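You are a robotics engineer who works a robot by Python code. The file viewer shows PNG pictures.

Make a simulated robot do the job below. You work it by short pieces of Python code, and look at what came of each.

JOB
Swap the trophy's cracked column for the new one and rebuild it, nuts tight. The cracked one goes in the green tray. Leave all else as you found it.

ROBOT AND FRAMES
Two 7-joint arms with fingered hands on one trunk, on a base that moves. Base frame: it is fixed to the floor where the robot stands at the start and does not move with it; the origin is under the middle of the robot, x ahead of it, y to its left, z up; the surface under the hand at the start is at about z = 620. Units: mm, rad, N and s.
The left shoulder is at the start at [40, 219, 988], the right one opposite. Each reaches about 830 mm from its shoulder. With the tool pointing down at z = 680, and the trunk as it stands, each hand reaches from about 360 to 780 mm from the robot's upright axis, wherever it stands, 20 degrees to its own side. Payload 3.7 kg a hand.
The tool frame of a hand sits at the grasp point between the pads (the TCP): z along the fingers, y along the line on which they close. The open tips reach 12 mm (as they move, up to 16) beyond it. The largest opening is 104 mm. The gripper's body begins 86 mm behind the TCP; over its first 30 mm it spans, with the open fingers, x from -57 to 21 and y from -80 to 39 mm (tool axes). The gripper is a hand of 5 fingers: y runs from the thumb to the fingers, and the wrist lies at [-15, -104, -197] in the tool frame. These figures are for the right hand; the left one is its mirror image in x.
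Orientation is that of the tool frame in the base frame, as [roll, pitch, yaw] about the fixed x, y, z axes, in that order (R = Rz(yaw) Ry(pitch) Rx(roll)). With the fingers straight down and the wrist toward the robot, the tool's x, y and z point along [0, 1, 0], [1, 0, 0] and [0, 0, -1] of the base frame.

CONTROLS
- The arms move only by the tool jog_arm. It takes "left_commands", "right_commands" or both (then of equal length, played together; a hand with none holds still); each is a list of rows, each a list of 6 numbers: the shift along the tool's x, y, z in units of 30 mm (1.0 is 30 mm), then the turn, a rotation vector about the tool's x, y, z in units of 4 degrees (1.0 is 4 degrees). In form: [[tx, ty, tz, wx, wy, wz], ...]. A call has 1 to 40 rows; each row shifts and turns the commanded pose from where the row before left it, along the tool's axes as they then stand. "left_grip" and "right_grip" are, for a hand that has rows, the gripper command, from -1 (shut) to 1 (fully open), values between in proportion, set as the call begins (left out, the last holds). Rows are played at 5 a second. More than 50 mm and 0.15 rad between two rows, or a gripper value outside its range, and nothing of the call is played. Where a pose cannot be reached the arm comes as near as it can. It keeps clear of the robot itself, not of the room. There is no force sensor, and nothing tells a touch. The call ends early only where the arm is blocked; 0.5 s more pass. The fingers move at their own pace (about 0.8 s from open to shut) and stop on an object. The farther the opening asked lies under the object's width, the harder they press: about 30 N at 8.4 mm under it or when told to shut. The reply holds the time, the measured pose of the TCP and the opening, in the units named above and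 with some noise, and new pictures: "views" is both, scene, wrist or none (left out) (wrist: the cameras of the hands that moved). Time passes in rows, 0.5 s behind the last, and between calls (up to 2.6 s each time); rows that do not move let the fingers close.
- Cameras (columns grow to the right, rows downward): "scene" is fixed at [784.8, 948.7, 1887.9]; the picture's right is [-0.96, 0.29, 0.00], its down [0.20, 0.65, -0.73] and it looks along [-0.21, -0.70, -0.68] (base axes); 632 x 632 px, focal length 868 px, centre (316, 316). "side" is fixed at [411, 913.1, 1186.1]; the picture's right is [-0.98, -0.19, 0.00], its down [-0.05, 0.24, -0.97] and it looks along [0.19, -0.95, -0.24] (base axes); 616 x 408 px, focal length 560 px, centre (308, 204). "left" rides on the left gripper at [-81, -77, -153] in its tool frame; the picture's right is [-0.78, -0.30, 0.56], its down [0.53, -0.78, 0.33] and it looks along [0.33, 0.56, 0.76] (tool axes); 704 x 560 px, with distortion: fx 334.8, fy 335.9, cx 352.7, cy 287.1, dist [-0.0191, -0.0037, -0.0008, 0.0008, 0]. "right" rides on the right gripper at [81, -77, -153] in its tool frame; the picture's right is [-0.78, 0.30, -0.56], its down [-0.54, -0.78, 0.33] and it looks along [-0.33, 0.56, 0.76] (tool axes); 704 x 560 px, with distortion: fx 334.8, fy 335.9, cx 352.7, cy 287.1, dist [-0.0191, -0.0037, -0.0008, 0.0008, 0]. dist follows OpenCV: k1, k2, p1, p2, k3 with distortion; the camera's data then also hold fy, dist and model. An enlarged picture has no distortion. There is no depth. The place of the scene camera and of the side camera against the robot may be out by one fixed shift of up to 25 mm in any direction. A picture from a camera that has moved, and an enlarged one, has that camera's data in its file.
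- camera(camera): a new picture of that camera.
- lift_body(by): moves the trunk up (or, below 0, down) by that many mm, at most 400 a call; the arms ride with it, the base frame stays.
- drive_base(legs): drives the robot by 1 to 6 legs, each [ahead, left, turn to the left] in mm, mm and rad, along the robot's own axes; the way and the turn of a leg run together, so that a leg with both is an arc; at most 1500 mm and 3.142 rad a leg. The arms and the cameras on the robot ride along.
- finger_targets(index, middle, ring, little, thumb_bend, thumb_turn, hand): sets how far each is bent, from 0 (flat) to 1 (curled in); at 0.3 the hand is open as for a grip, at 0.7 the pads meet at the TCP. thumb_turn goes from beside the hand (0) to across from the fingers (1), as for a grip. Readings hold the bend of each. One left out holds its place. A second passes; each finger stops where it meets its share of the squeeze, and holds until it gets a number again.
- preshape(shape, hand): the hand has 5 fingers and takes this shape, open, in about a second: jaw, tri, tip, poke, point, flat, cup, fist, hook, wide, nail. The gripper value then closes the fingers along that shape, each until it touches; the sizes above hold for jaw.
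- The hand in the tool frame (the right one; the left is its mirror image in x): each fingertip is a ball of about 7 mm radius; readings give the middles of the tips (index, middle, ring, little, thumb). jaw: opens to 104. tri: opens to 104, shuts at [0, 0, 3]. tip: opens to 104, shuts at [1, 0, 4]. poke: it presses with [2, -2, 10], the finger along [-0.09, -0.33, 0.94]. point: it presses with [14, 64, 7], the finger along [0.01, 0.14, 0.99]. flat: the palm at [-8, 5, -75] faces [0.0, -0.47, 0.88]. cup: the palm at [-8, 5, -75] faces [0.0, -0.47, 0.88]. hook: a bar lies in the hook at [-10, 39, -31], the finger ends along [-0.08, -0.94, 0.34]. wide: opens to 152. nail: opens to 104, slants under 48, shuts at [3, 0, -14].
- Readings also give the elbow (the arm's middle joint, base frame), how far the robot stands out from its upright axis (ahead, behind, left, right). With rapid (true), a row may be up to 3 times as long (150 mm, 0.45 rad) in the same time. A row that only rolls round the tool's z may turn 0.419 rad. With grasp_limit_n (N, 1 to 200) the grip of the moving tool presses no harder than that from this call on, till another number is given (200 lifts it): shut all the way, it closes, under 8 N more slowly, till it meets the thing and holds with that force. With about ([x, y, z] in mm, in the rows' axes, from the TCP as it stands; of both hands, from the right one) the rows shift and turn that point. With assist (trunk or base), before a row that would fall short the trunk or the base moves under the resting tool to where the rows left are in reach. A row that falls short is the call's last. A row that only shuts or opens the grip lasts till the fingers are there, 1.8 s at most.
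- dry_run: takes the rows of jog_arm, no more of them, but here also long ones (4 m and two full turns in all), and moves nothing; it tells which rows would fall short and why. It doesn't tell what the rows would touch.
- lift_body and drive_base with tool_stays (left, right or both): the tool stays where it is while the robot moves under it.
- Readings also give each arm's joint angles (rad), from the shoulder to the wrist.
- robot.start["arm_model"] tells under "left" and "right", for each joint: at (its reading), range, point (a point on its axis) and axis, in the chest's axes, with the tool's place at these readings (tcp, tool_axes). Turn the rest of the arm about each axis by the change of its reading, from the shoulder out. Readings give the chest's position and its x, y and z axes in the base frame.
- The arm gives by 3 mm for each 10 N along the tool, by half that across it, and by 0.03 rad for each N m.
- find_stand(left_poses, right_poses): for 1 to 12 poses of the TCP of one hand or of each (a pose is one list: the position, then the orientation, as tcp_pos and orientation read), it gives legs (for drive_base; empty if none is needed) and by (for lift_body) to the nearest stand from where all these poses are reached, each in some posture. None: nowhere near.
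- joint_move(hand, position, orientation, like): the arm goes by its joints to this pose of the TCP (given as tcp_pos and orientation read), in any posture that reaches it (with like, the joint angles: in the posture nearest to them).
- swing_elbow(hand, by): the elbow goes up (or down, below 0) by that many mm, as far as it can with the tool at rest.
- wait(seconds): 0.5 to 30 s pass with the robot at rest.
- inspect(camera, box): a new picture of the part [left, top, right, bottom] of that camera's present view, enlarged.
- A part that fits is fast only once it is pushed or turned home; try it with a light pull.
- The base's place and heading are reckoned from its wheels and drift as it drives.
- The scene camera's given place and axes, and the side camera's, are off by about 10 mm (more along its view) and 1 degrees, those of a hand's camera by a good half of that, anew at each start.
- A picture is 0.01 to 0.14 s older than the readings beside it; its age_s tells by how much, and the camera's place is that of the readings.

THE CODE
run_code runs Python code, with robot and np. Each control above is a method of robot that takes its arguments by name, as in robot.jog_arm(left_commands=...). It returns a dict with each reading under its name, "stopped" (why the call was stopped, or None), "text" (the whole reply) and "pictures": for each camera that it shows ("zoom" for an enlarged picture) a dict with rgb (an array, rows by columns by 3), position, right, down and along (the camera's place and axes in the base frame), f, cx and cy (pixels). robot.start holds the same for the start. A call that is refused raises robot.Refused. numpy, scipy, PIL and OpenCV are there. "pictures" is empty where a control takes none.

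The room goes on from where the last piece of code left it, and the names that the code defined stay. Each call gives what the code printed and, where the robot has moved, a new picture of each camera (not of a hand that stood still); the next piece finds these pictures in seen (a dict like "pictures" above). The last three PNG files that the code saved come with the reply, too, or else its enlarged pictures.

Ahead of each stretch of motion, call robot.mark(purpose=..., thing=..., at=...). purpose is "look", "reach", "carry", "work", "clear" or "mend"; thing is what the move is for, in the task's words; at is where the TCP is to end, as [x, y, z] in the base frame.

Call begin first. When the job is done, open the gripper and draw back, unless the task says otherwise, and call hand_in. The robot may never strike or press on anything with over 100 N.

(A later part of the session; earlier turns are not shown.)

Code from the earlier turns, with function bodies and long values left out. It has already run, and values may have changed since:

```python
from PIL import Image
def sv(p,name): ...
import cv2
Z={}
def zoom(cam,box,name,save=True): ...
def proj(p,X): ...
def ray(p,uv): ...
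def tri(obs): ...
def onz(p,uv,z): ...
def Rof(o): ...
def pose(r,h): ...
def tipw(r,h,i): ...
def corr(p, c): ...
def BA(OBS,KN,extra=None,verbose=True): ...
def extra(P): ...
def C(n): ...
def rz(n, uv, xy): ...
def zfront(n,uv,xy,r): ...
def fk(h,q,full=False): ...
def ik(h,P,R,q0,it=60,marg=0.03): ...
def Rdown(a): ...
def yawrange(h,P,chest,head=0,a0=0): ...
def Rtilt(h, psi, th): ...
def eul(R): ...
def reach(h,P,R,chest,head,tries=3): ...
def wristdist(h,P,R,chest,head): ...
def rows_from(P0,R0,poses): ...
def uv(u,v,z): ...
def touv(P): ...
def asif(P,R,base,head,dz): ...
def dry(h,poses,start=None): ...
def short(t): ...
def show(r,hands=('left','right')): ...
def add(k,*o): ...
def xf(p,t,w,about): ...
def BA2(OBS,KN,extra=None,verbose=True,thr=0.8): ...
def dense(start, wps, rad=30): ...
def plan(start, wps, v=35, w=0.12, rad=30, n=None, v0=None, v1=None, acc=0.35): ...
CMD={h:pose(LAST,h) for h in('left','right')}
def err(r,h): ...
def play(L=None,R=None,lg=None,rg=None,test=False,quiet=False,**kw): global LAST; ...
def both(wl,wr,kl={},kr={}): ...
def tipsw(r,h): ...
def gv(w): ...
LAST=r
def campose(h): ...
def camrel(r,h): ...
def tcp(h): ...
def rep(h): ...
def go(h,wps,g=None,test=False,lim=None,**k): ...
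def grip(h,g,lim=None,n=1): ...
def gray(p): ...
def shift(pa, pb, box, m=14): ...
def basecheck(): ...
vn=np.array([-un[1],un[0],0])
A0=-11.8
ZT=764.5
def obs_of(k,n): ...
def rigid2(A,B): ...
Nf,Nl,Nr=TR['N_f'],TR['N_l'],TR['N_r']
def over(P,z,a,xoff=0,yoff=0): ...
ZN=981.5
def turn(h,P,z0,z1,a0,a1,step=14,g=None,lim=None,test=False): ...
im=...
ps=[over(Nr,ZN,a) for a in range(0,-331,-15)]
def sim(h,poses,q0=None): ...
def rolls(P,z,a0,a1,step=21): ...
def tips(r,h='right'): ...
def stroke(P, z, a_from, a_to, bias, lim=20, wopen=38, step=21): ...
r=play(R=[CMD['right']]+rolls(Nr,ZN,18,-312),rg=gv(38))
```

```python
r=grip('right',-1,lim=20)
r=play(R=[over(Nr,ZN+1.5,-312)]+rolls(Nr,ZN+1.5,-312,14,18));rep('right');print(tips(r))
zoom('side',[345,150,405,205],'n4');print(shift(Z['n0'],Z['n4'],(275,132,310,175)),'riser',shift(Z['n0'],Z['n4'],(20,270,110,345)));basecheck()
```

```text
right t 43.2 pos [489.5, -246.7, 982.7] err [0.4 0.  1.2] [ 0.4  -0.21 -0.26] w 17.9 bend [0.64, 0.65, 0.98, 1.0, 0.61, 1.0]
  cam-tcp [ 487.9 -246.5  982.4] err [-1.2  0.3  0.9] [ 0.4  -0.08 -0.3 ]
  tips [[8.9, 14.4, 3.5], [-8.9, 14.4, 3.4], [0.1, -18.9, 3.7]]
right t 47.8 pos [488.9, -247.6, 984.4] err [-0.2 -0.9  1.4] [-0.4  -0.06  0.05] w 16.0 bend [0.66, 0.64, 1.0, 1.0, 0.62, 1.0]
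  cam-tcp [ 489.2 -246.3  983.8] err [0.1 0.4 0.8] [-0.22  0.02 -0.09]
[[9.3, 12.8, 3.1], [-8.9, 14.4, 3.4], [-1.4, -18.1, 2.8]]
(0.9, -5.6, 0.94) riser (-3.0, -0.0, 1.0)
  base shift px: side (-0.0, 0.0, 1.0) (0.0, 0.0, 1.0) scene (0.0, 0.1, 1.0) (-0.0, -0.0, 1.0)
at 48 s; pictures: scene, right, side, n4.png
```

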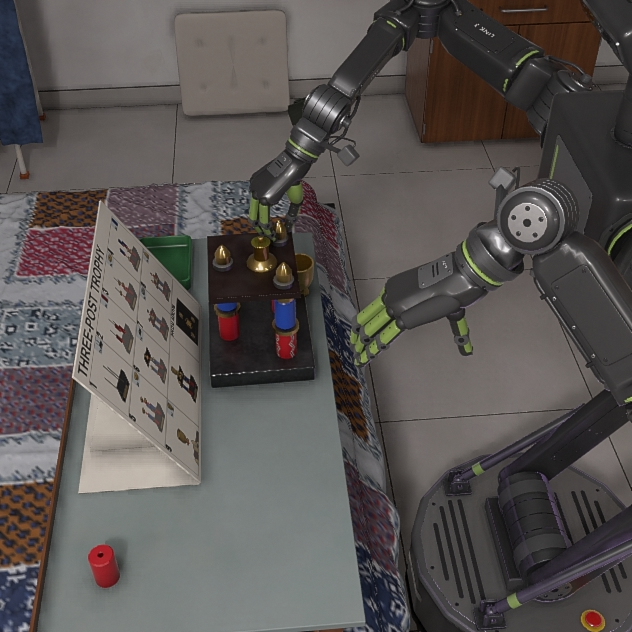

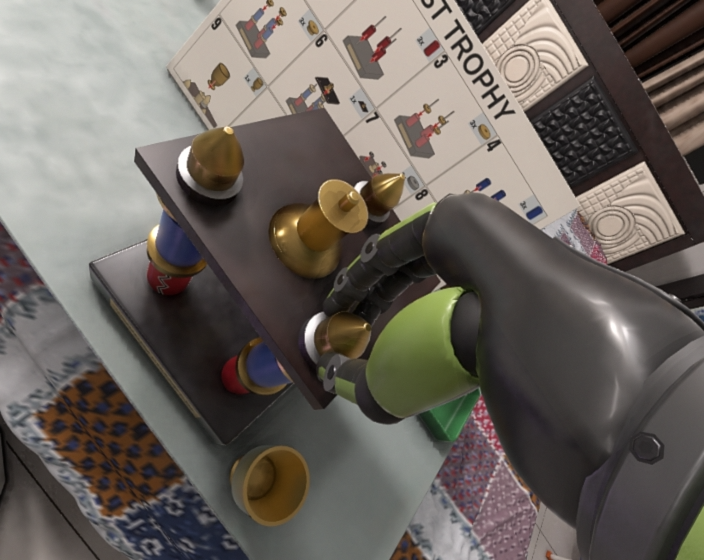

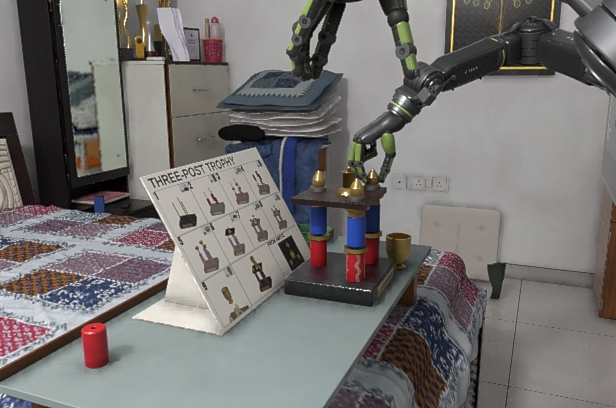

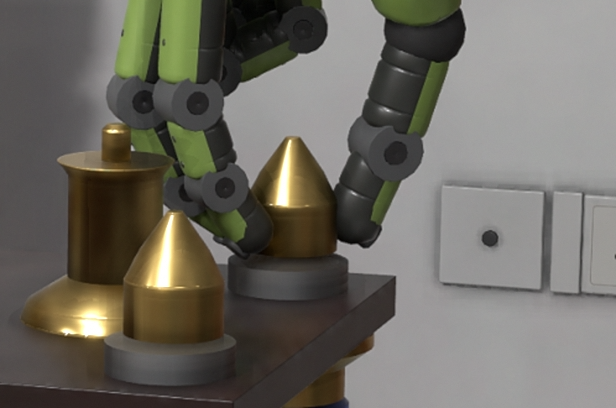

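```python
r=play(R=[over(Nr,ZN+4.5,14)]);rep('right');print(tips(r))
zoom('side',[345,150,405,205],'n5');print(shift(Z['n0'],Z['n5'],(275,132,310,175),m=25),'riser',shift(Z['n0'],Z['n5'],(20,270,110,345)))
```

```text
right t 48.2 pos [488.8, -247.7, 984.8] err [-0.3 -1.  -1.2] [-0.3   0.02  0.05] w 16.1 bend [0.65, 0.64, 1.0, 1.0, 0.62, 1.0]
  cam-tcp [ 490.  -244.7  985. ] err [ 0.9  2.  -1. ] [-0.15  0.21 -0.08]
[[9.3, 12.8, 3.1], [-9.3, 14.6, 3.9], [-1.4, -18.1, 2.8]]
(0.9, -5.6, 0.94) riser (-3.0, -0.0, 1.0)
at 48 s; pictures: scene, side, n5.png
```

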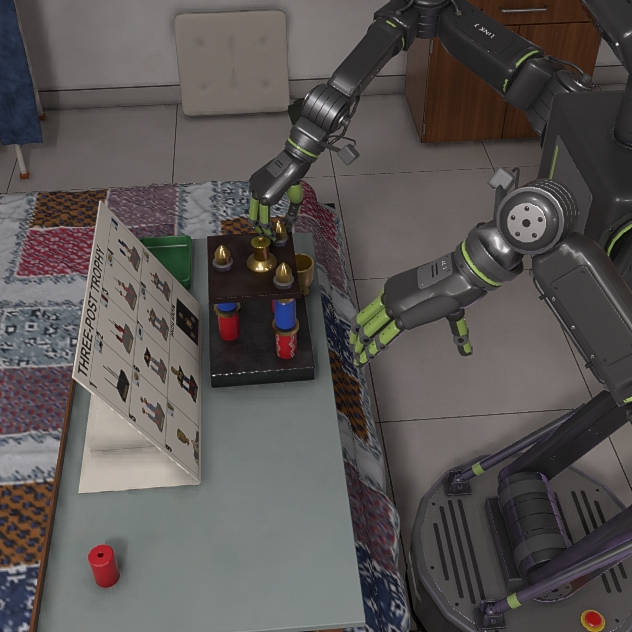

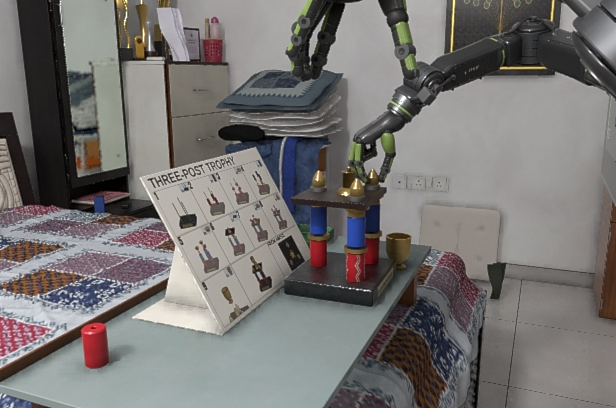

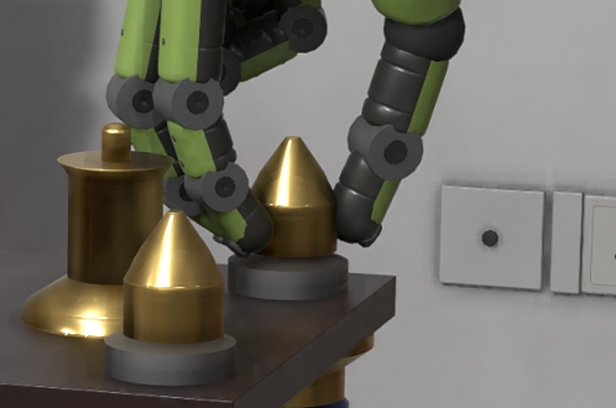

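```python
def stroke(P,z,a_from,a_to,bias,lim=20,wopen=33,step=19):
    r=play(R=[CMD['right'],over(P,z,a_to)]+rolls(P,z,a_to,a_from),rg=gv(wopen))
    if r['stopped']:return r
    r=play(R=[CMD['right'],over(P,z+bias,a_from)]+rolls(P,z+bias,a_from,a_to,step),rg=-1,grasp_limit_n=lim);rep('right');print(tips(r));return r
r=stroke(Nr,ZN+0.8,-272,14,3)
zoom('side',[345,150,405,205],'n6');print(shift(Z['n0'],Z['n6'],(275,132,310,175),m=30),'riser',shift(Z['n0'],Z['n6'],(20,270,110,345)))
```

```text
right t 52.9 pos [489.0, -246.3, 983.0] err [-0.1  0.4  0.7] [-0.08  0.4  -0.21] w 34.7 bend [0.57, 0.57, 0.95, 0.96, 0.56, 1.0]
right t 57.5 pos [487.8, -246.2, 986.2] err [-1.3  0.5  0.9] [-0.17 -0.26  0.16] w 17.9 bend [0.64, 0.64, 1.0, 1.0, 0.61, 1.0]
  cam-tcp [ 489.5 -246.7  985.7] err [0.4 0.  0.4] [-0.01 -0.33 -0.04]
[[8.6, 14.2, 4.1], [-9.0, 15.3, 3.1], [-0.9, -18.3, 1.5]]
(0.8, -8.6, 0.94) riser (-3.0, -0.0, 1.0)
at 58 s; pictures: scene, side, n6.png
```

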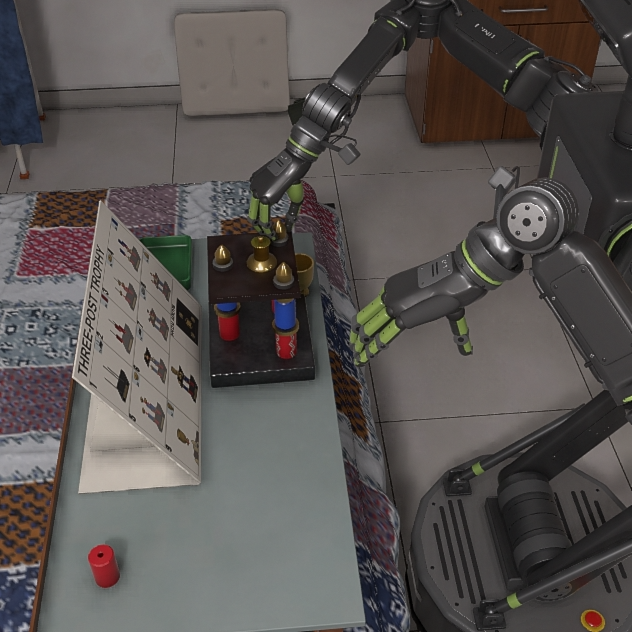

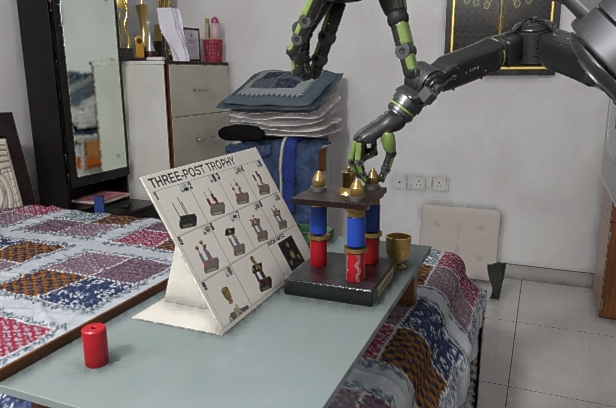

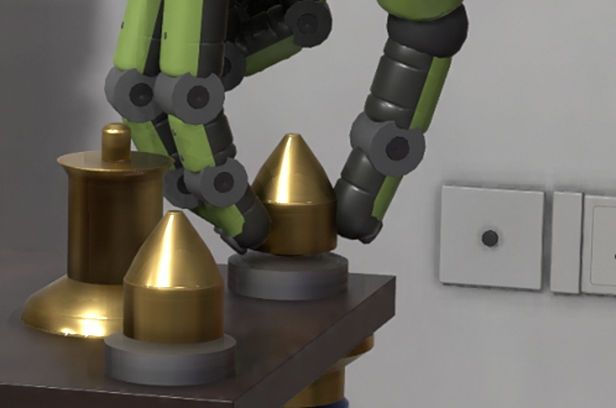

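```python
def nutrise(ref,box,view,name='n',m=40):
    p=zoom('side',view,name,save=False);s=shift(Z[ref],p,box,m=m);return s
def stroke(P,z,a_from,a_to,bias,lim=20,wopen=33,step=19):
    r=play(R=[CMD['right'],over(P,z,a_to)]+rolls(P,z,a_to,a_from),rg=gv(wopen),quiet=True)
    if r['stopped']:return r
    r=play(R=[CMD['right']],rg=-1,grasp_limit_n=lim)
    r=play(R=rolls(P,z,a_from,a_to,step)+[over(P,z+bias,a_to)]);print(tips(r));return r
VR=[345,150,405,205];BR=(275,132,310,175)
r=play(R=[over(Nr,ZN+6.5,14)]);s=nutrise('n0',BR,VR);print(s)
if s[1]>-11:
    r=stroke(Nr,ZN+1.8,-272,14,4);s=nutrise('n0',BR,VR);print(s)
sv(Z['n'],'a.png')
```

```text
right t 58.0 pos [487.8, -246.2, 986.4] err [-1.3  0.5 -1.6] [ 0.04 -0.14 -0.12] w 17.8 bend [0.64, 0.64, 1.0, 1.0, 0.61, 1.0]
(0.8, -8.7, 0.94)
right t 64.3 pos [489.6, -245.8, 985.1] err [0.5 0.9 1.8] [-0.03  0.   -0.1 ] w 19.6 bend [0.64, 0.64, 1.0, 1.0, 0.61, 1.0]
right t 68.4 pos [488.9, -247.1, 985.6] err [-0.2 -0.4 -1.7] [ 0.26  0.16 -0.18] w 17.3 bend [0.64, 0.64, 1.0, 1.0, 0.62, 1.0]
[[9.1, 15.4, 4.1], [-8.8, 15.1, 3.1], [0.7, -19.0, 2.8]]
(0.9, -11.5, 0.94)
at 68 s; pictures: scene, side, a.png
```

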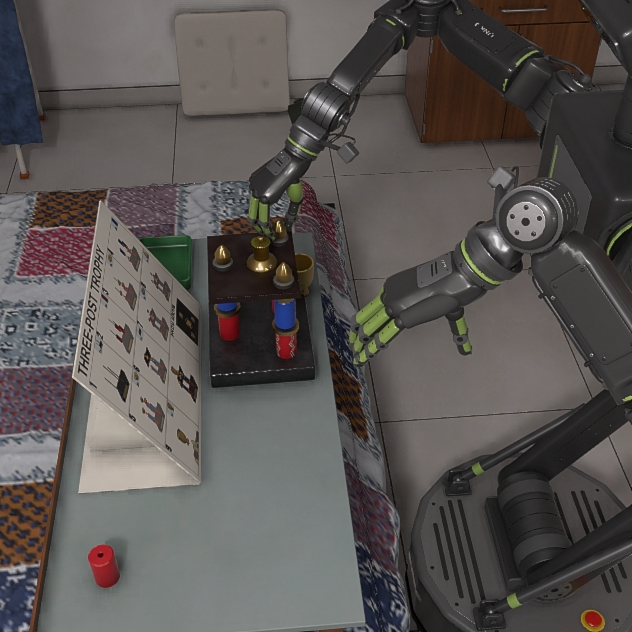

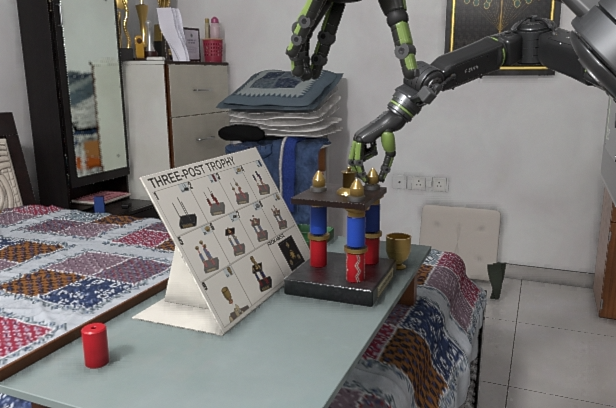

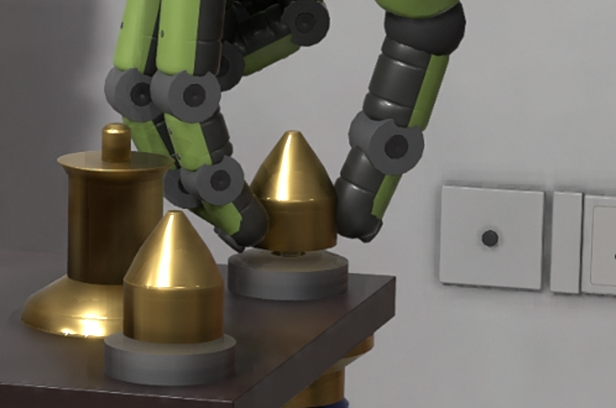

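```python
def unscrew(P,ref,box,view,mmpx,a_from,a_to,rise,nmax=6):
    for i in range(nmax):
        exp=rise+(a_to-a_from)/360
        r=stroke(P,ZN-1.0+rise,a_from,a_to,(a_to-a_from)/360+3.8)
        if r['stopped']:return None
        s=nutrise(ref,box,view);rise=-s[1]*mmpx;print('rise',round(rise,2),'expected',round(exp,2),s)
        if rise>exp+1.0:print('FREE');return rise
        if s[2]<0.8 or rise<exp-0.5:print('CHECK');return rise
    return rise
rise=unscrew(Nr,'n0',BR,VR,0.29,-272,14,3.33,nmax=5)
sv(Z['n'],'a.png')
```

```text
right t 75.1 pos [488.3, -246.5, 984.1] err [-0.8  0.2  0.3] [ 0.04  0.11 -0.1 ] w 19.0 bend [0.64, 0.64, 0.99, 1.0, 0.61, 1.0]
right t 79.2 pos [488.0, -246.0, 990.1] err [-1.1  0.7  1.7] [-0.3  -0.23  0.05] w 18.7 bend [0.65, 0.64, 1.0, 1.0, 0.62, 1.0]
[[7.6, 15.4, 2.7], [-8.7, 15.6, 4.5], [0.4, -17.9, 2.0]]
rise 8.53 expected 4.12 (0.8, -29.4, 0.94)
FREE
at 79 s; pictures: scene, right, side, a.png
```

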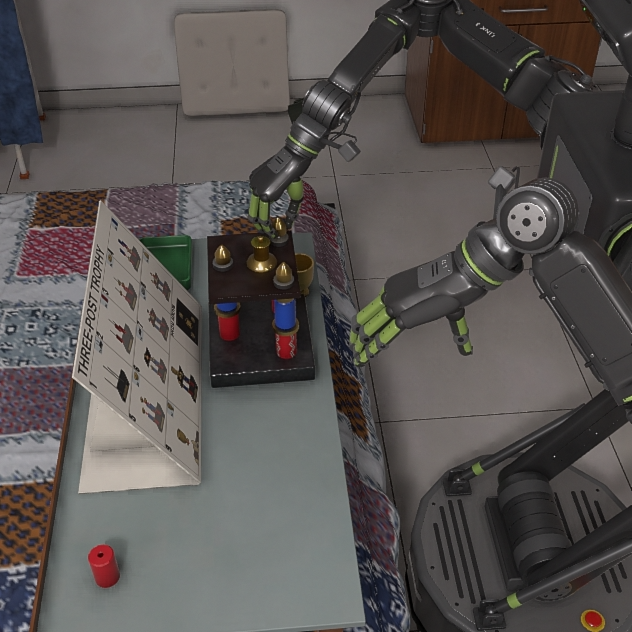

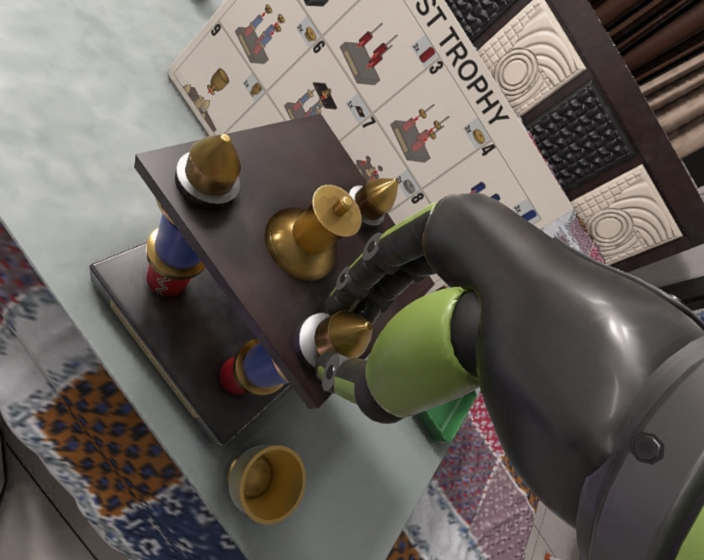

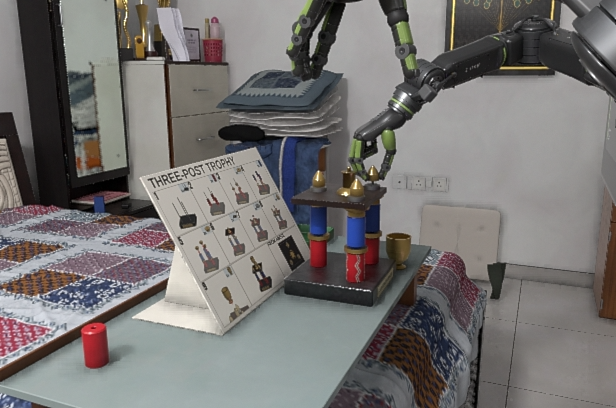

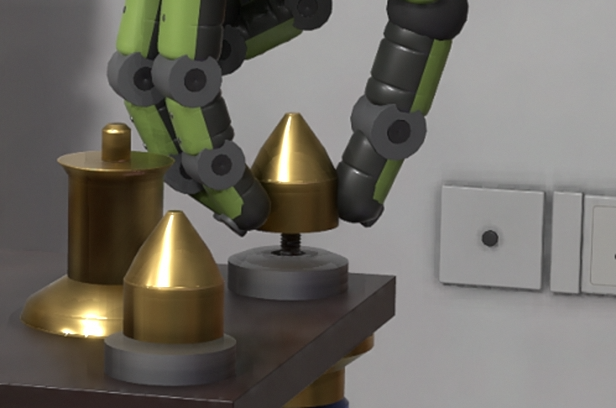

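```python
zoom('right',[280,280,400,400],'h_nut_r',save=False)
NUTH={'r':989.9-(969.7+8.53)};SP={'r':uv(490,-300,0),'l':uv(490,-345,0),'f':uv(490,-389,0)}
def setnut(k,P,z0,a):
    S=SP[k];zt=ZT+NUTH[k]
    robot.mark(purpose='carry',thing='nut',at=[float(S[0]),float(S[1]),float(zt)])
    mid=uv(500,min(-235,S@vn+60),0)
    wps=[over(P,1040,a),over(mid,1045,A0),over(S,930,A0),over(S,zt-0.3,A0)]
    return go('right',wps,test=True,v=38,w=0.14,v0=6,v1=2.5,rad=[18,45,40])
r=setnut('r',Nr,990,14);print(tips(r))
zoom('side',[380,225,440,275],'a');zoom('right',[280,280,400,400],'b')
```

```text
dry [15] every row is in reach
right t 83.3 pos [418.7, -392.1, 775.7] err [ 0.4  1.8 -0.2] [-0.11  0.06 -0.11] w 18.2 bend [0.64, 0.64, 1.0, 1.0, 0.61, 1.0]
  cam-tcp [ 419.1 -392.   777.7] err [0.8 1.8 1.8] [-0.13  0.13 -0.19]
[[8.4, 15.3, 4.9], [-8.6, 14.3, 3.3], [0.4, -17.9, 2.0]]
at 83 s; pictures: scene, right, side, a.png, b.png
```

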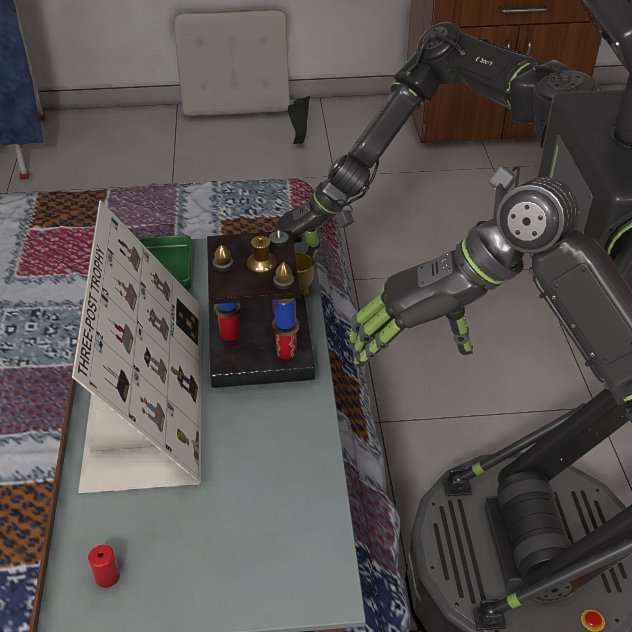

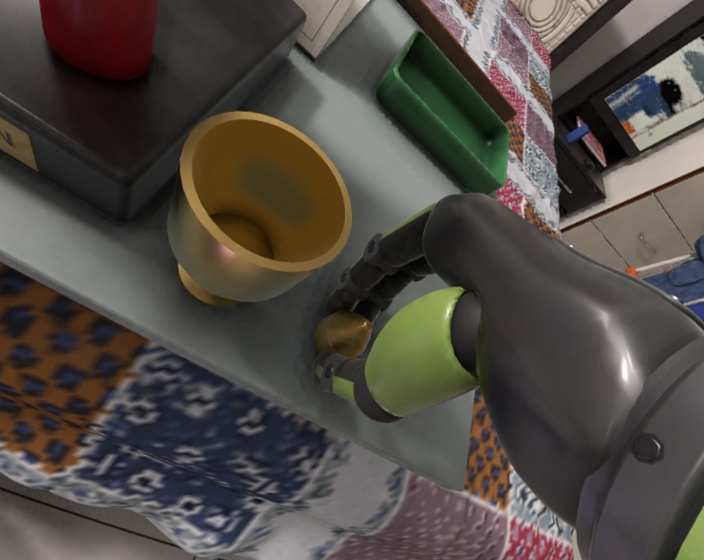

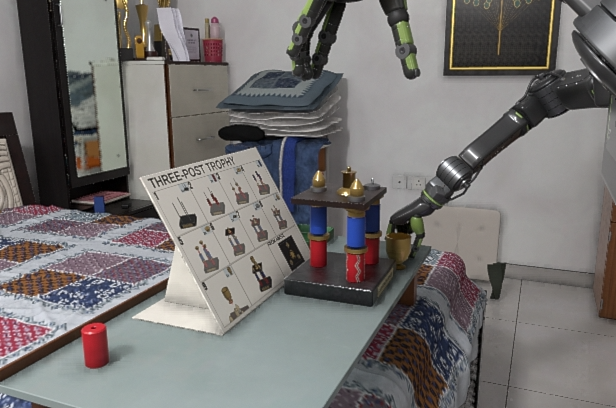

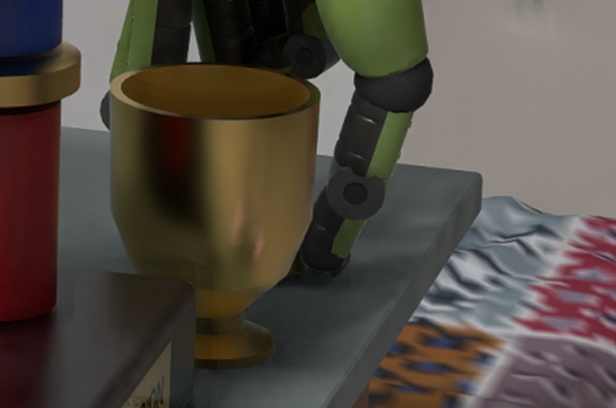

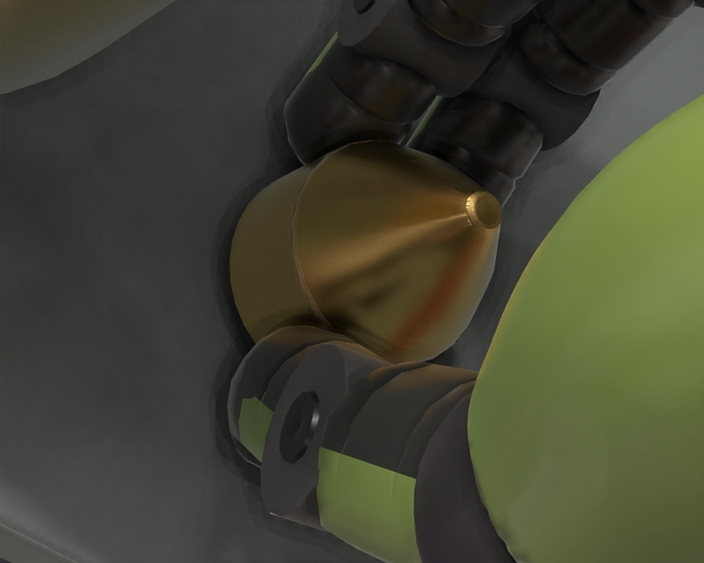

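```python
robot.mark(purpose='clear',thing='nut',at=[float(SP['r'][0]),float(SP['r'][1]),830])
r=grip('right',gv(42))
zoom('right',[280,280,400,400],'t_nut_r',save=False)
VF=[290,150,350,205];VL=[327,155,387,210]
zoom('side',VF,'f0');zoom('side',VL,'l0');zoom('scene',[200,188,312,312],'c_ref4')
for nm,N,seq in(('f',Nf,list(range(-30,-121,-5))),('f',Nf,[-60,-100,-60]+list(range(0,36,5))),('l',Nl,list(range(-60,-346,-15)))):
    ps=[over(SP['r'],1000,A0),over(N,1040,-30)]+[over(N,982,a) for a in seq]
    t=robot.dry_run(right_commands=rows_from(*CMD['right'],ps))['text'].split('\n')[0];print(nm,seq,t[:200])
```

```text
right t 84.8 pos [418.6, -392.2, 775.9] err [0.3 1.7 0. ] [-0.11  0.06 -0.11] w 43.6 bend [0.54, 0.53, 0.95, 0.97, 0.53, 1.0]
  cam-tcp [ 419.  -392.2  777.8] err [0.7 1.7 1.9] [-0.14  0.13 -0.22]
  tips [[8.1, 28.3, 4.3], [-7.5, 29.4, 3.9], [-0.2, -28.6, 3.2]]
f [-30, -35, -40, -45, -50, -55, -60, -65, -70, -75, -80, -85, -90, -95, -100, -105, -110, -115, -120] right hand would fall short: row 21 (row 21: the arm is stretched; short by 1.0 mm and 0.07 rad; no clear posture reaches the last pose from here; it does with the base 100.0 mm ahead and 0.0 to the l
f [-60, -100, -60, 0, 5, 10, 15, 20, 25, 30, 35] right hand would fall short: row 12, 13 (row 12: joint 7 at its end (1 is at the shoulder); short by 0.0 mm and 0.105 rad; another posture of the arm reaches the last pose; with assist the robot looks
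l [-60, -75, -90, -105, -120, -135, -150, -165, -180, -195, -210, -225, -240, -255, -270, -285, -300, -315, -330, -345] right hand would fall short: row 21, 22 (row 21: joint 3, 7 at its end (1 is at the shoulder); short by 1.0 mm and 0.122 rad; another posture of the arm reaches the last pose; with assist the robot lo
at 85 s; pictures: scene, right, side, f0.png, l0.png, c_ref4.png
```

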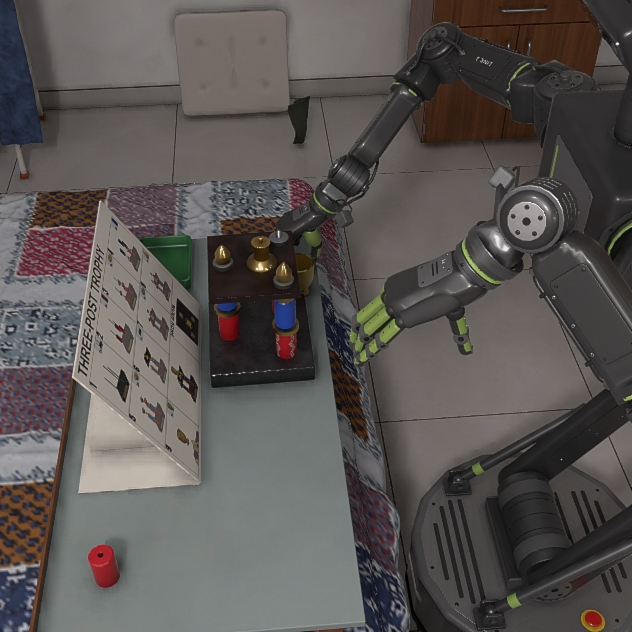

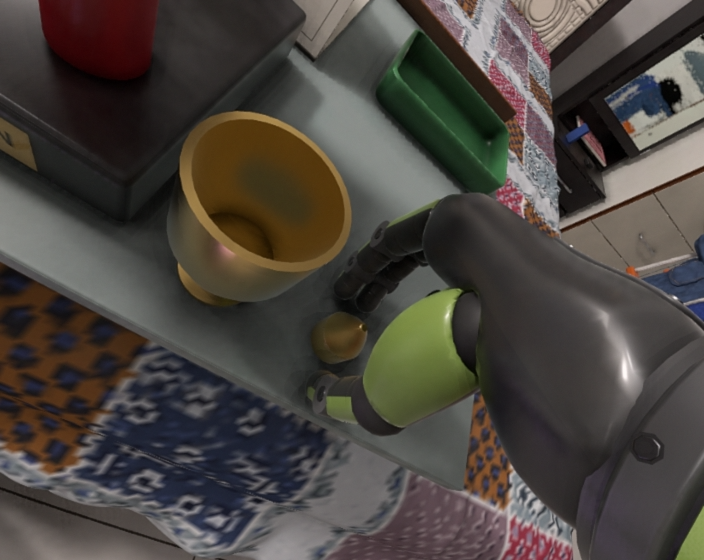

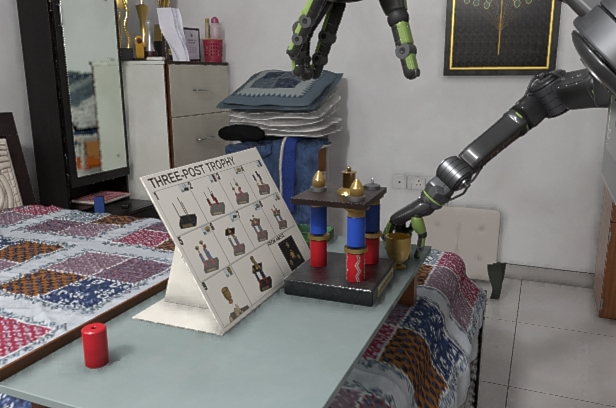

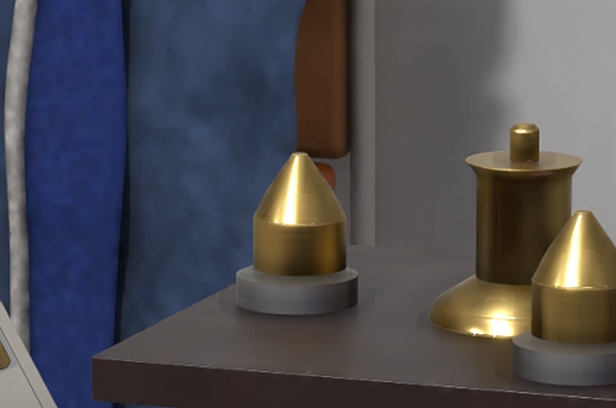

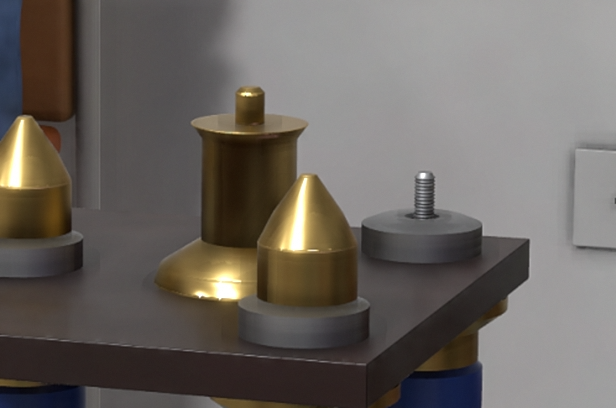

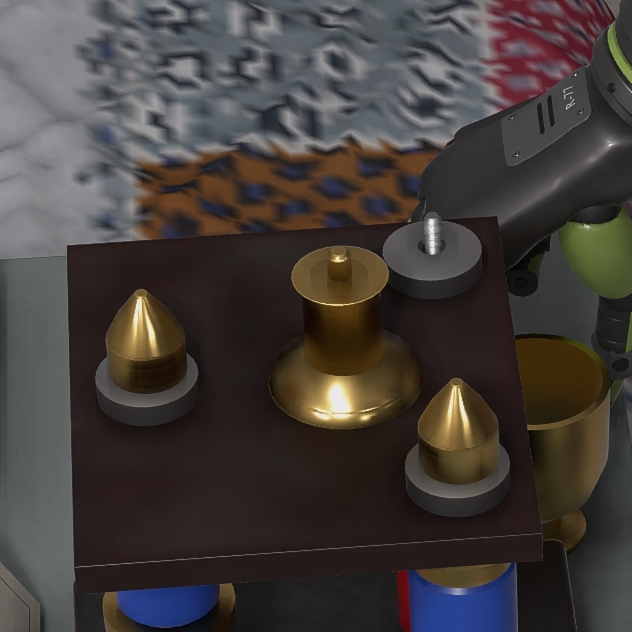

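```python
robot.mark(purpose='reach',thing='far nut',at=[float(Nf[0]),float(Nf[1]),ZN])
wps=[over(SP['r'],930,A0),over(uv(540,-235,0),1045,-45),over(Nf,1045,-95),over(Nf,ZN+15,-108),over(Nf,ZN-0.5,-108)]
r=go('right',wps,test=True,v=38,w=0.145,v0=10,v1=5,rad=[40,45,20,5])
zoom('right',[280,280,400,400],'a');zoom('side',VF,'b')
```

```text
dry [19] every row is in reach
right t 89.1 pos [598.9, -208.2, 980.2] err [ 1.8  1.6 -0.8] [-0.03  0.19 -0.22] w 43.6 bend [0.54, 0.53, 0.95, 0.96, 0.53, 1.0]
  cam-tcp [ 598.5 -208.5  981.5] err [1.4 1.3 0.5] [-0.05  0.08 -0.22]
at 89 s; pictures: scene, right, side, a.png, b.png
```

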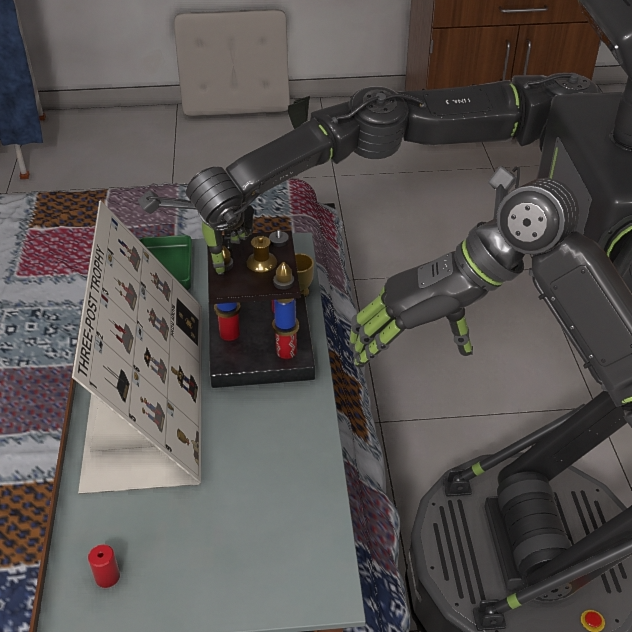

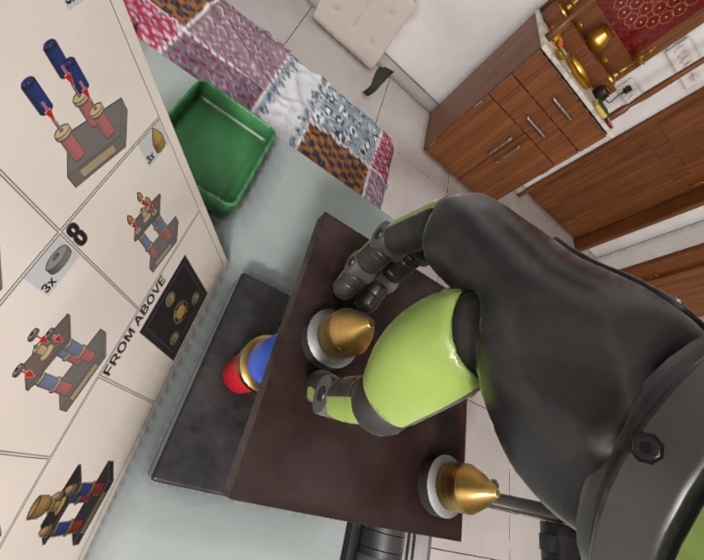

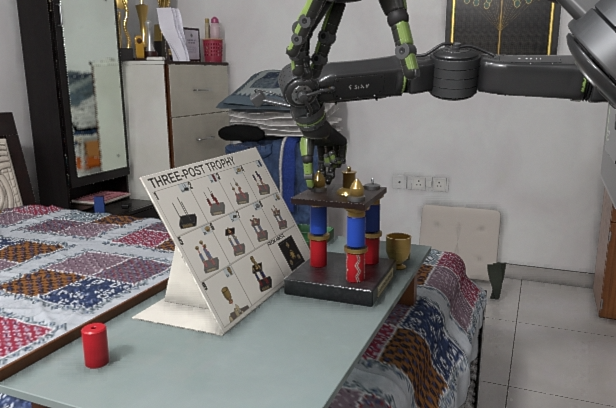

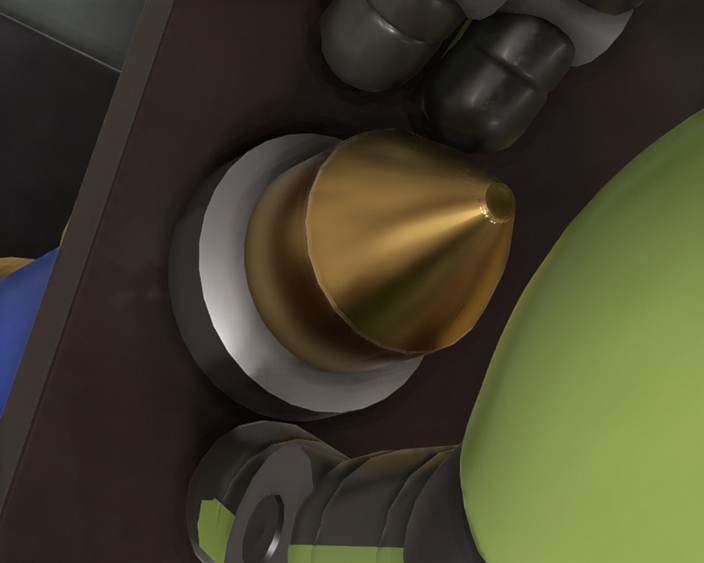

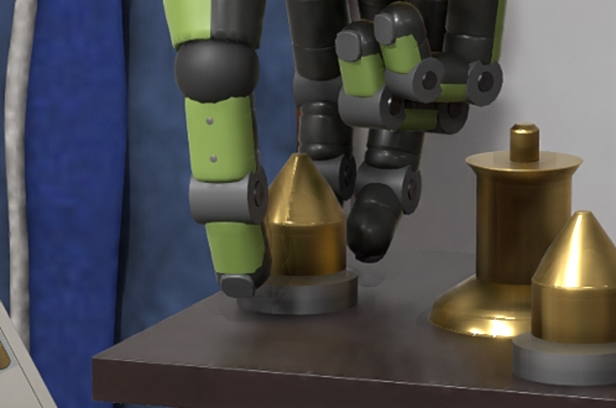

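```python
BF=(282,145,320,195)
robot.mark(purpose='work',thing='far nut',at=[float(Nf[0]),float(Nf[1]),ZN])
r=grip('right',-1,lim=30)
r=play(R=[over(Nf,ZN-0.5,a) for a in(-104,-96,-86,-74,-58,-40,-22,-4,12,20)]);print(tips(r))
basecheck();mmf=(Nf-C('f0')['position'])@C('f0')['along']/Z['f0']['f']/0.97;print(mmf,nutrise('f0',BF,VF));sv(Z['n'],'a.png')
```

```text
right t 91.0 pos [599.1, -209.8, 980.7] err [ 2.  -0.  -0.3] [-0.27  0.21 -0.05] w 17.9 bend [0.64, 0.63, 0.99, 0.99, 0.63, 1.0]
  cam-tcp [ 598.9 -209.1  980.8] err [ 1.8  0.6 -0.2] [-0.23  0.1  -0.13]
  tips [[9.2, 15.2, 3.4], [-9.0, 17.2, 2.4], [0.5, -15.9, 3.2]]
right t 93.5 pos [595.3, -207.4, 981.1] err [-1.8  2.4  0.1] [-0.17 -0.53  0.18] w 14.5 bend [0.67, 0.63, 1.0, 1.0, 0.62, 1.0]
[[12.0, 10.2, 3.0], [-6.2, 15.6, 3.0], [-1.3, -15.4, 2.5]]
  base shift px: side (-0.0, 0.0, 1.0) (0.0, 0.0, 1.0) scene (-0.0, 0.1, 1.0) (-0.0, -0.0, 1.0)
0.2858473858944805 (1.0, -0.8, 0.95)
at 94 s; pictures: scene, right, side, a.png
```

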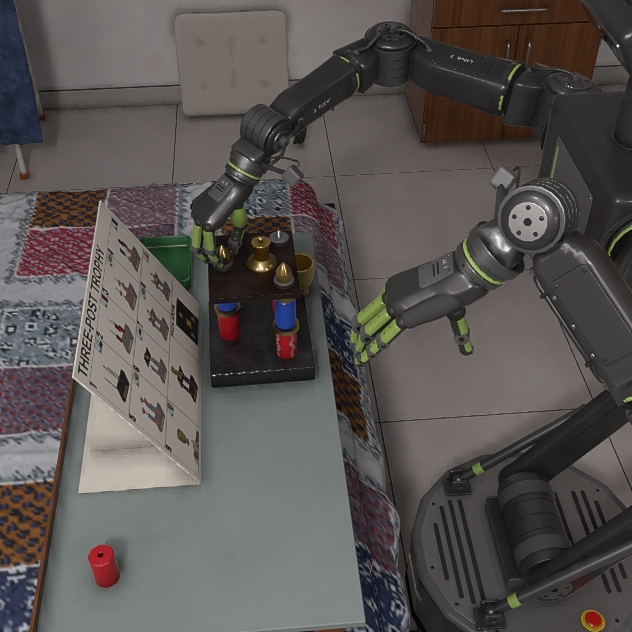

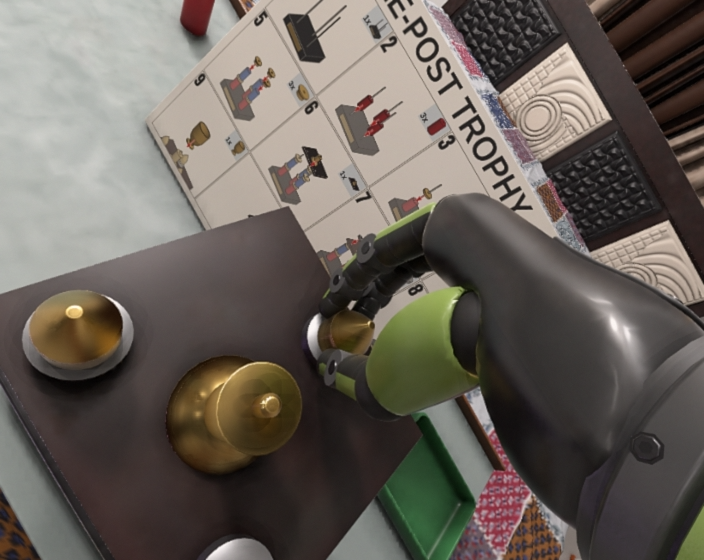

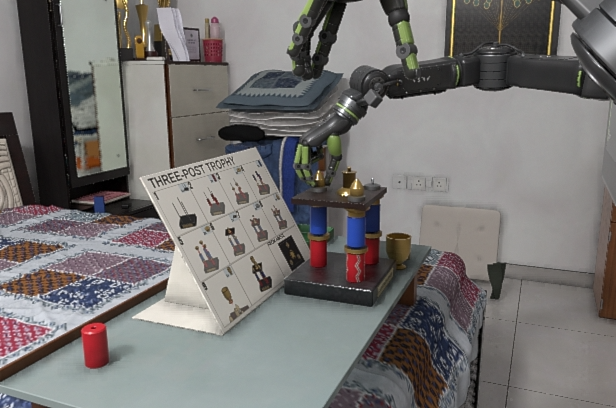

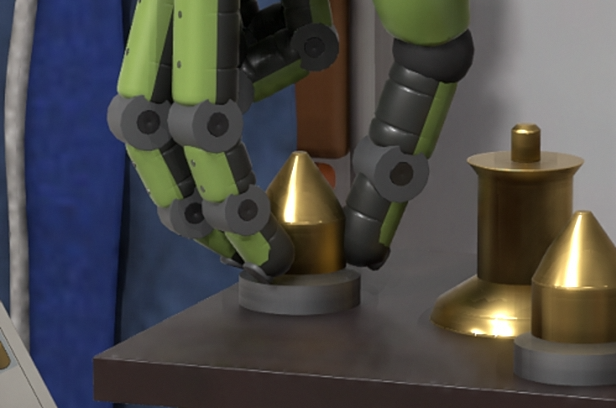

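```python
def stroke2(P,z,a_from,a_to,bias=0,lim=15,wopen=33,step=21,verb=False):
    pre=[CMD['right']]+([over(P,z,a_to)] if np.linalg.norm(over(P,z,a_to)[0]-CMD['right'][0])>0.05 else [])
    r=play(R=pre+rolls(P,z,a_to,a_from,step),rg=gv(wopen),quiet=not verb)
    if r['stopped']:return r
    r=play(R=[CMD['right']]*2+rolls(P,z,a_from,a_to,step)+([over(P,z+bias,a_to)] if bias else []),rg=-1,grasp_limit_n=lim);print('   ',tips(r));return r
rise=0.25
for i in range(3):
    r=stroke2(Nf,ZN+round(rise-0.2),-108,20,verb=True);s=nutrise('f0',BF,VF);rise=-s[1]*mmf;print('rise',rise,s)
    if r['stopped']:break
sv(Z['n'],'a.png');basecheck()
```

```text
right t 97.2 pos [597.8, -208.7, 982.3] err [0.7 1.1 0.8] [ 0.07  0.1  -0.28] w 32.0 bend [0.57, 0.57, 0.95, 0.96, 0.59, 1.0]
right t 100.5 pos [596.6, -210.0, 982.3] err [-0.5 -0.2  0.8] [-0.07  0.01 -0.05] w 20.6 bend [0.64, 0.64, 1.0, 1.0, 0.62, 1.0]
    [[8.1, 17.1, 2.6], [-9.2, 16.3, 2.5], [0.6, -16.8, 3.2]]
rise 0.6574489875573051 (0.7, -2.3, 0.96)
right t 103.4 pos [597.8, -208.4, 982.1] err [0.7 1.4 0.6] [ 0.01 -0.25 -0.45] w 34.9 bend [0.58, 0.58, 0.95, 0.96, 0.56, 1.0]
right t 106.6 pos [597.5, -208.8, 982.1] err [0.4 1.  0.6] [ 0.13  0.14 -0.05] w 21.1 bend [0.64, 0.64, 1.0, 1.0, 0.62, 1.0]
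    [[8.8, 16.0, 3.1], [-9.0, 15.7, 3.1], [1.4, -18.5, 3.1]]
rise 1.0862200663990258 (0.6, -3.8, 0.96)
right t 109.7 pos [597.6, -208.5, 982.6] err [0.5 1.3 0.1] [-0.07  0.08 -0.56] w 33.3 bend [0.58, 0.58, 0.95, 0.96, 0.57, 1.0]
right t 112.8 pos [596.0, -209.3, 984.2] err [-1.1  0.5  1.7] [ 0.04 -0.27 -0.11] w 19.2 bend [0.64, 0.64, 1.0, 1.0, 0.62, 1.0]
    [[9.4, 15.0, 4.0], [-11.2, 15.0, 2.4], [0.3, -18.7, 3.0]]
rise 1.3720674522935064 (0.7, -4.8, 0.97)
  base shift px: side (-0.0, 0.0, 1.0) (0.0, 0.0, 1.0) scene (-0.0, 0.1, 1.0) (-0.0, -0.0, 1.0)
at 113 s; pictures: scene, right, side, a.png
```

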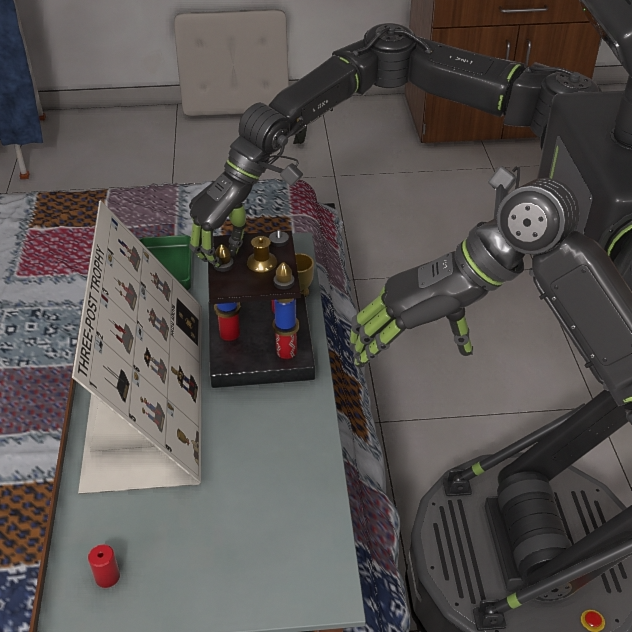

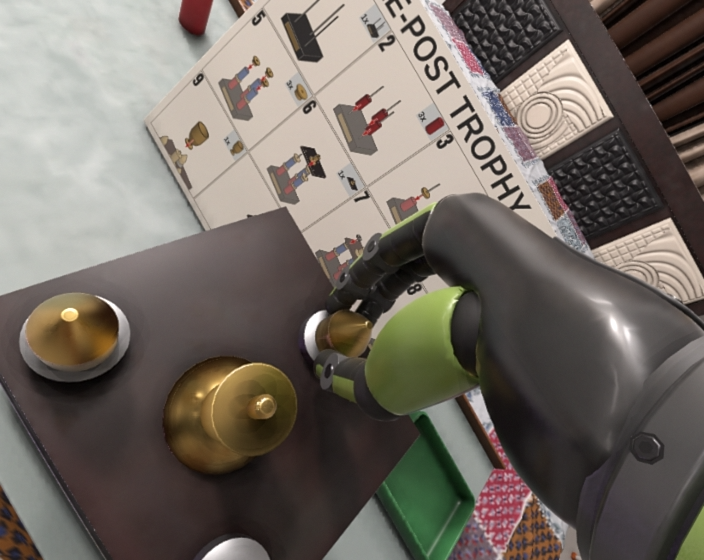

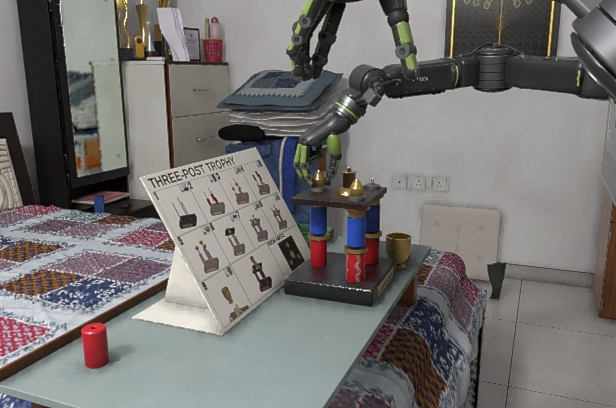

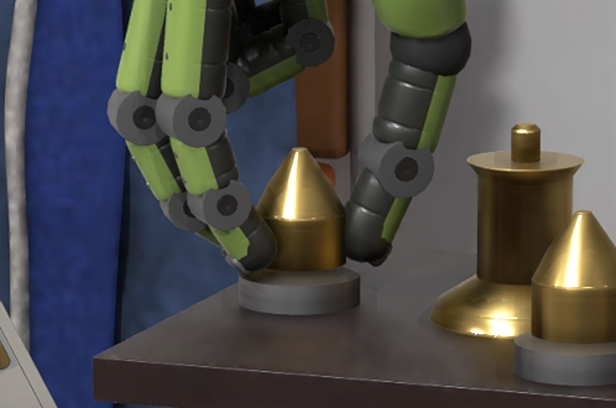

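```python
def unscrew2(P,ref,box,view,mmpx,a_from,a_to,rise,nmax,zoff=-0.3):
    d=(a_to-a_from)/360*1.03
    for i in range(nmax):
        exp=rise+d;test=exp>3.65
        r=stroke2(P,ZN+round(rise+zoff),a_from,a_to,bias=(d+3.6 if test else 0))
        if r['stopped']:return None
        s=nutrise(ref,box,view);rise=-s[1]*mmpx;print('rise',round(rise,2),'expected',round(exp,2),s)
        if test and rise>exp+1.0:print('FREE');return rise
        if s[2]<0.8 or rise<exp-0.45:print('CHECK');return rise
    return rise
rise=unscrew2(Nf,'f0',BF,VF,mmf,-108,20,rise,10)
sv(Z['n'],'a.png');basecheck()
```

```text
right t 118.6 pos [596.4, -209.9, 983.4] err [-0.7 -0.1  0.9] [ 0.06 -0.32  0.07] w 20.1 bend [0.64, 0.64, 1.0, 1.0, 0.62, 1.0]
    [[9.7, 14.8, 3.2], [-9.6, 16.2, 2.9], [-0.4, -16.3, 3.2]]
rise 1.72 expected 1.74 (0.8, -6.0, 0.96)
right t 124.8 pos [596.1, -210.8, 983.2] err [-1.  -1.   0.7] [ 0.09 -0.25  0.01] w 20.0 bend [0.63, 0.64, 1.0, 1.0, 0.62, 1.0]
    [[9.1, 16.1, 3.9], [-8.3, 15.7, 3.5], [0.7, -16.8, 3.2]]
rise 2.17 expected 2.08 (0.7, -7.6, 0.96)
right t 131.3 pos [596.2, -209.4, 985.2] err [-0.9  0.4  1.7] [ 0.03 -0.09  0.01] w 19.7 bend [0.63, 0.64, 1.0, 1.0, 0.62, 1.0]
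    [[9.4, 15.7, 3.9], [-8.8, 16.2, 3.2], [-0.2, -16.9, 3.2]]
rise 2.52 expected 2.54 (0.7, -8.8, 0.96)
right t 137.3 pos [596.4, -208.6, 983.6] err [-0.7  1.2  0.1] [-0.11 -0.2  -0.28] w 20.0 bend [0.64, 0.64, 1.0, 1.0, 0.62, 1.0]
    [[8.3, 15.8, 3.5], [-8.8, 15.2, 4.0], [0.7, -17.9, 3.2]]
rise 2.77 expected 2.88 (0.6, -9.7, 0.96)
right t 143.3 pos [597.1, -209.2, 984.7] err [-0.   0.6  1.2] [ 0.04  0.05 -0.34] w 19.8 bend [0.64, 0.64, 1.0, 1.0, 0.62, 1.0]
    [[8.8, 15.7, 2.7], [-10.0, 14.9, 3.8], [-0.4, -17.1, 2.5]]
rise 3.06 expected 3.14 (-1.1, -10.7, 0.96)
right t 150.1 pos [596.4, -209.1, 985.8] err [-0.7  0.7  1.3] [ 0.12  0.01 -0.05] w 17.2 bend [0.64, 0.64, 1.0, 1.0, 0.62, 1.0]
    [[8.8, 14.2, 4.3], [-9.1, 15.3, 4.5], [1.0, -18.3, 3.4]]
rise 4.49 expected 3.42 (-0.3, -15.7, 0.95)
right t 156.7 pos [596.9, -209.4, 990.9] err [-0.2  0.4  1.4] [ 0.14 -0.23  0.12] w 16.4 bend [0.64, 0.63, 1.0, 1.0, 0.62, 1.0]
    [[9.0, 14.1, 3.9], [-9.2, 15.2, 4.0], [0.0, -17.7, 3.4]]
rise 7.06 expected 4.85 (-0.8, -24.7, 0.95)
FREE
  base shift px: side (-0.0, 0.0, 1.0) (-0.0, -0.0, 1.0) scene (-0.1, 0.2, 1.0) (-0.0, -0.0, 1.0)
at 157 s; pictures: scene, right, side, a.png
```

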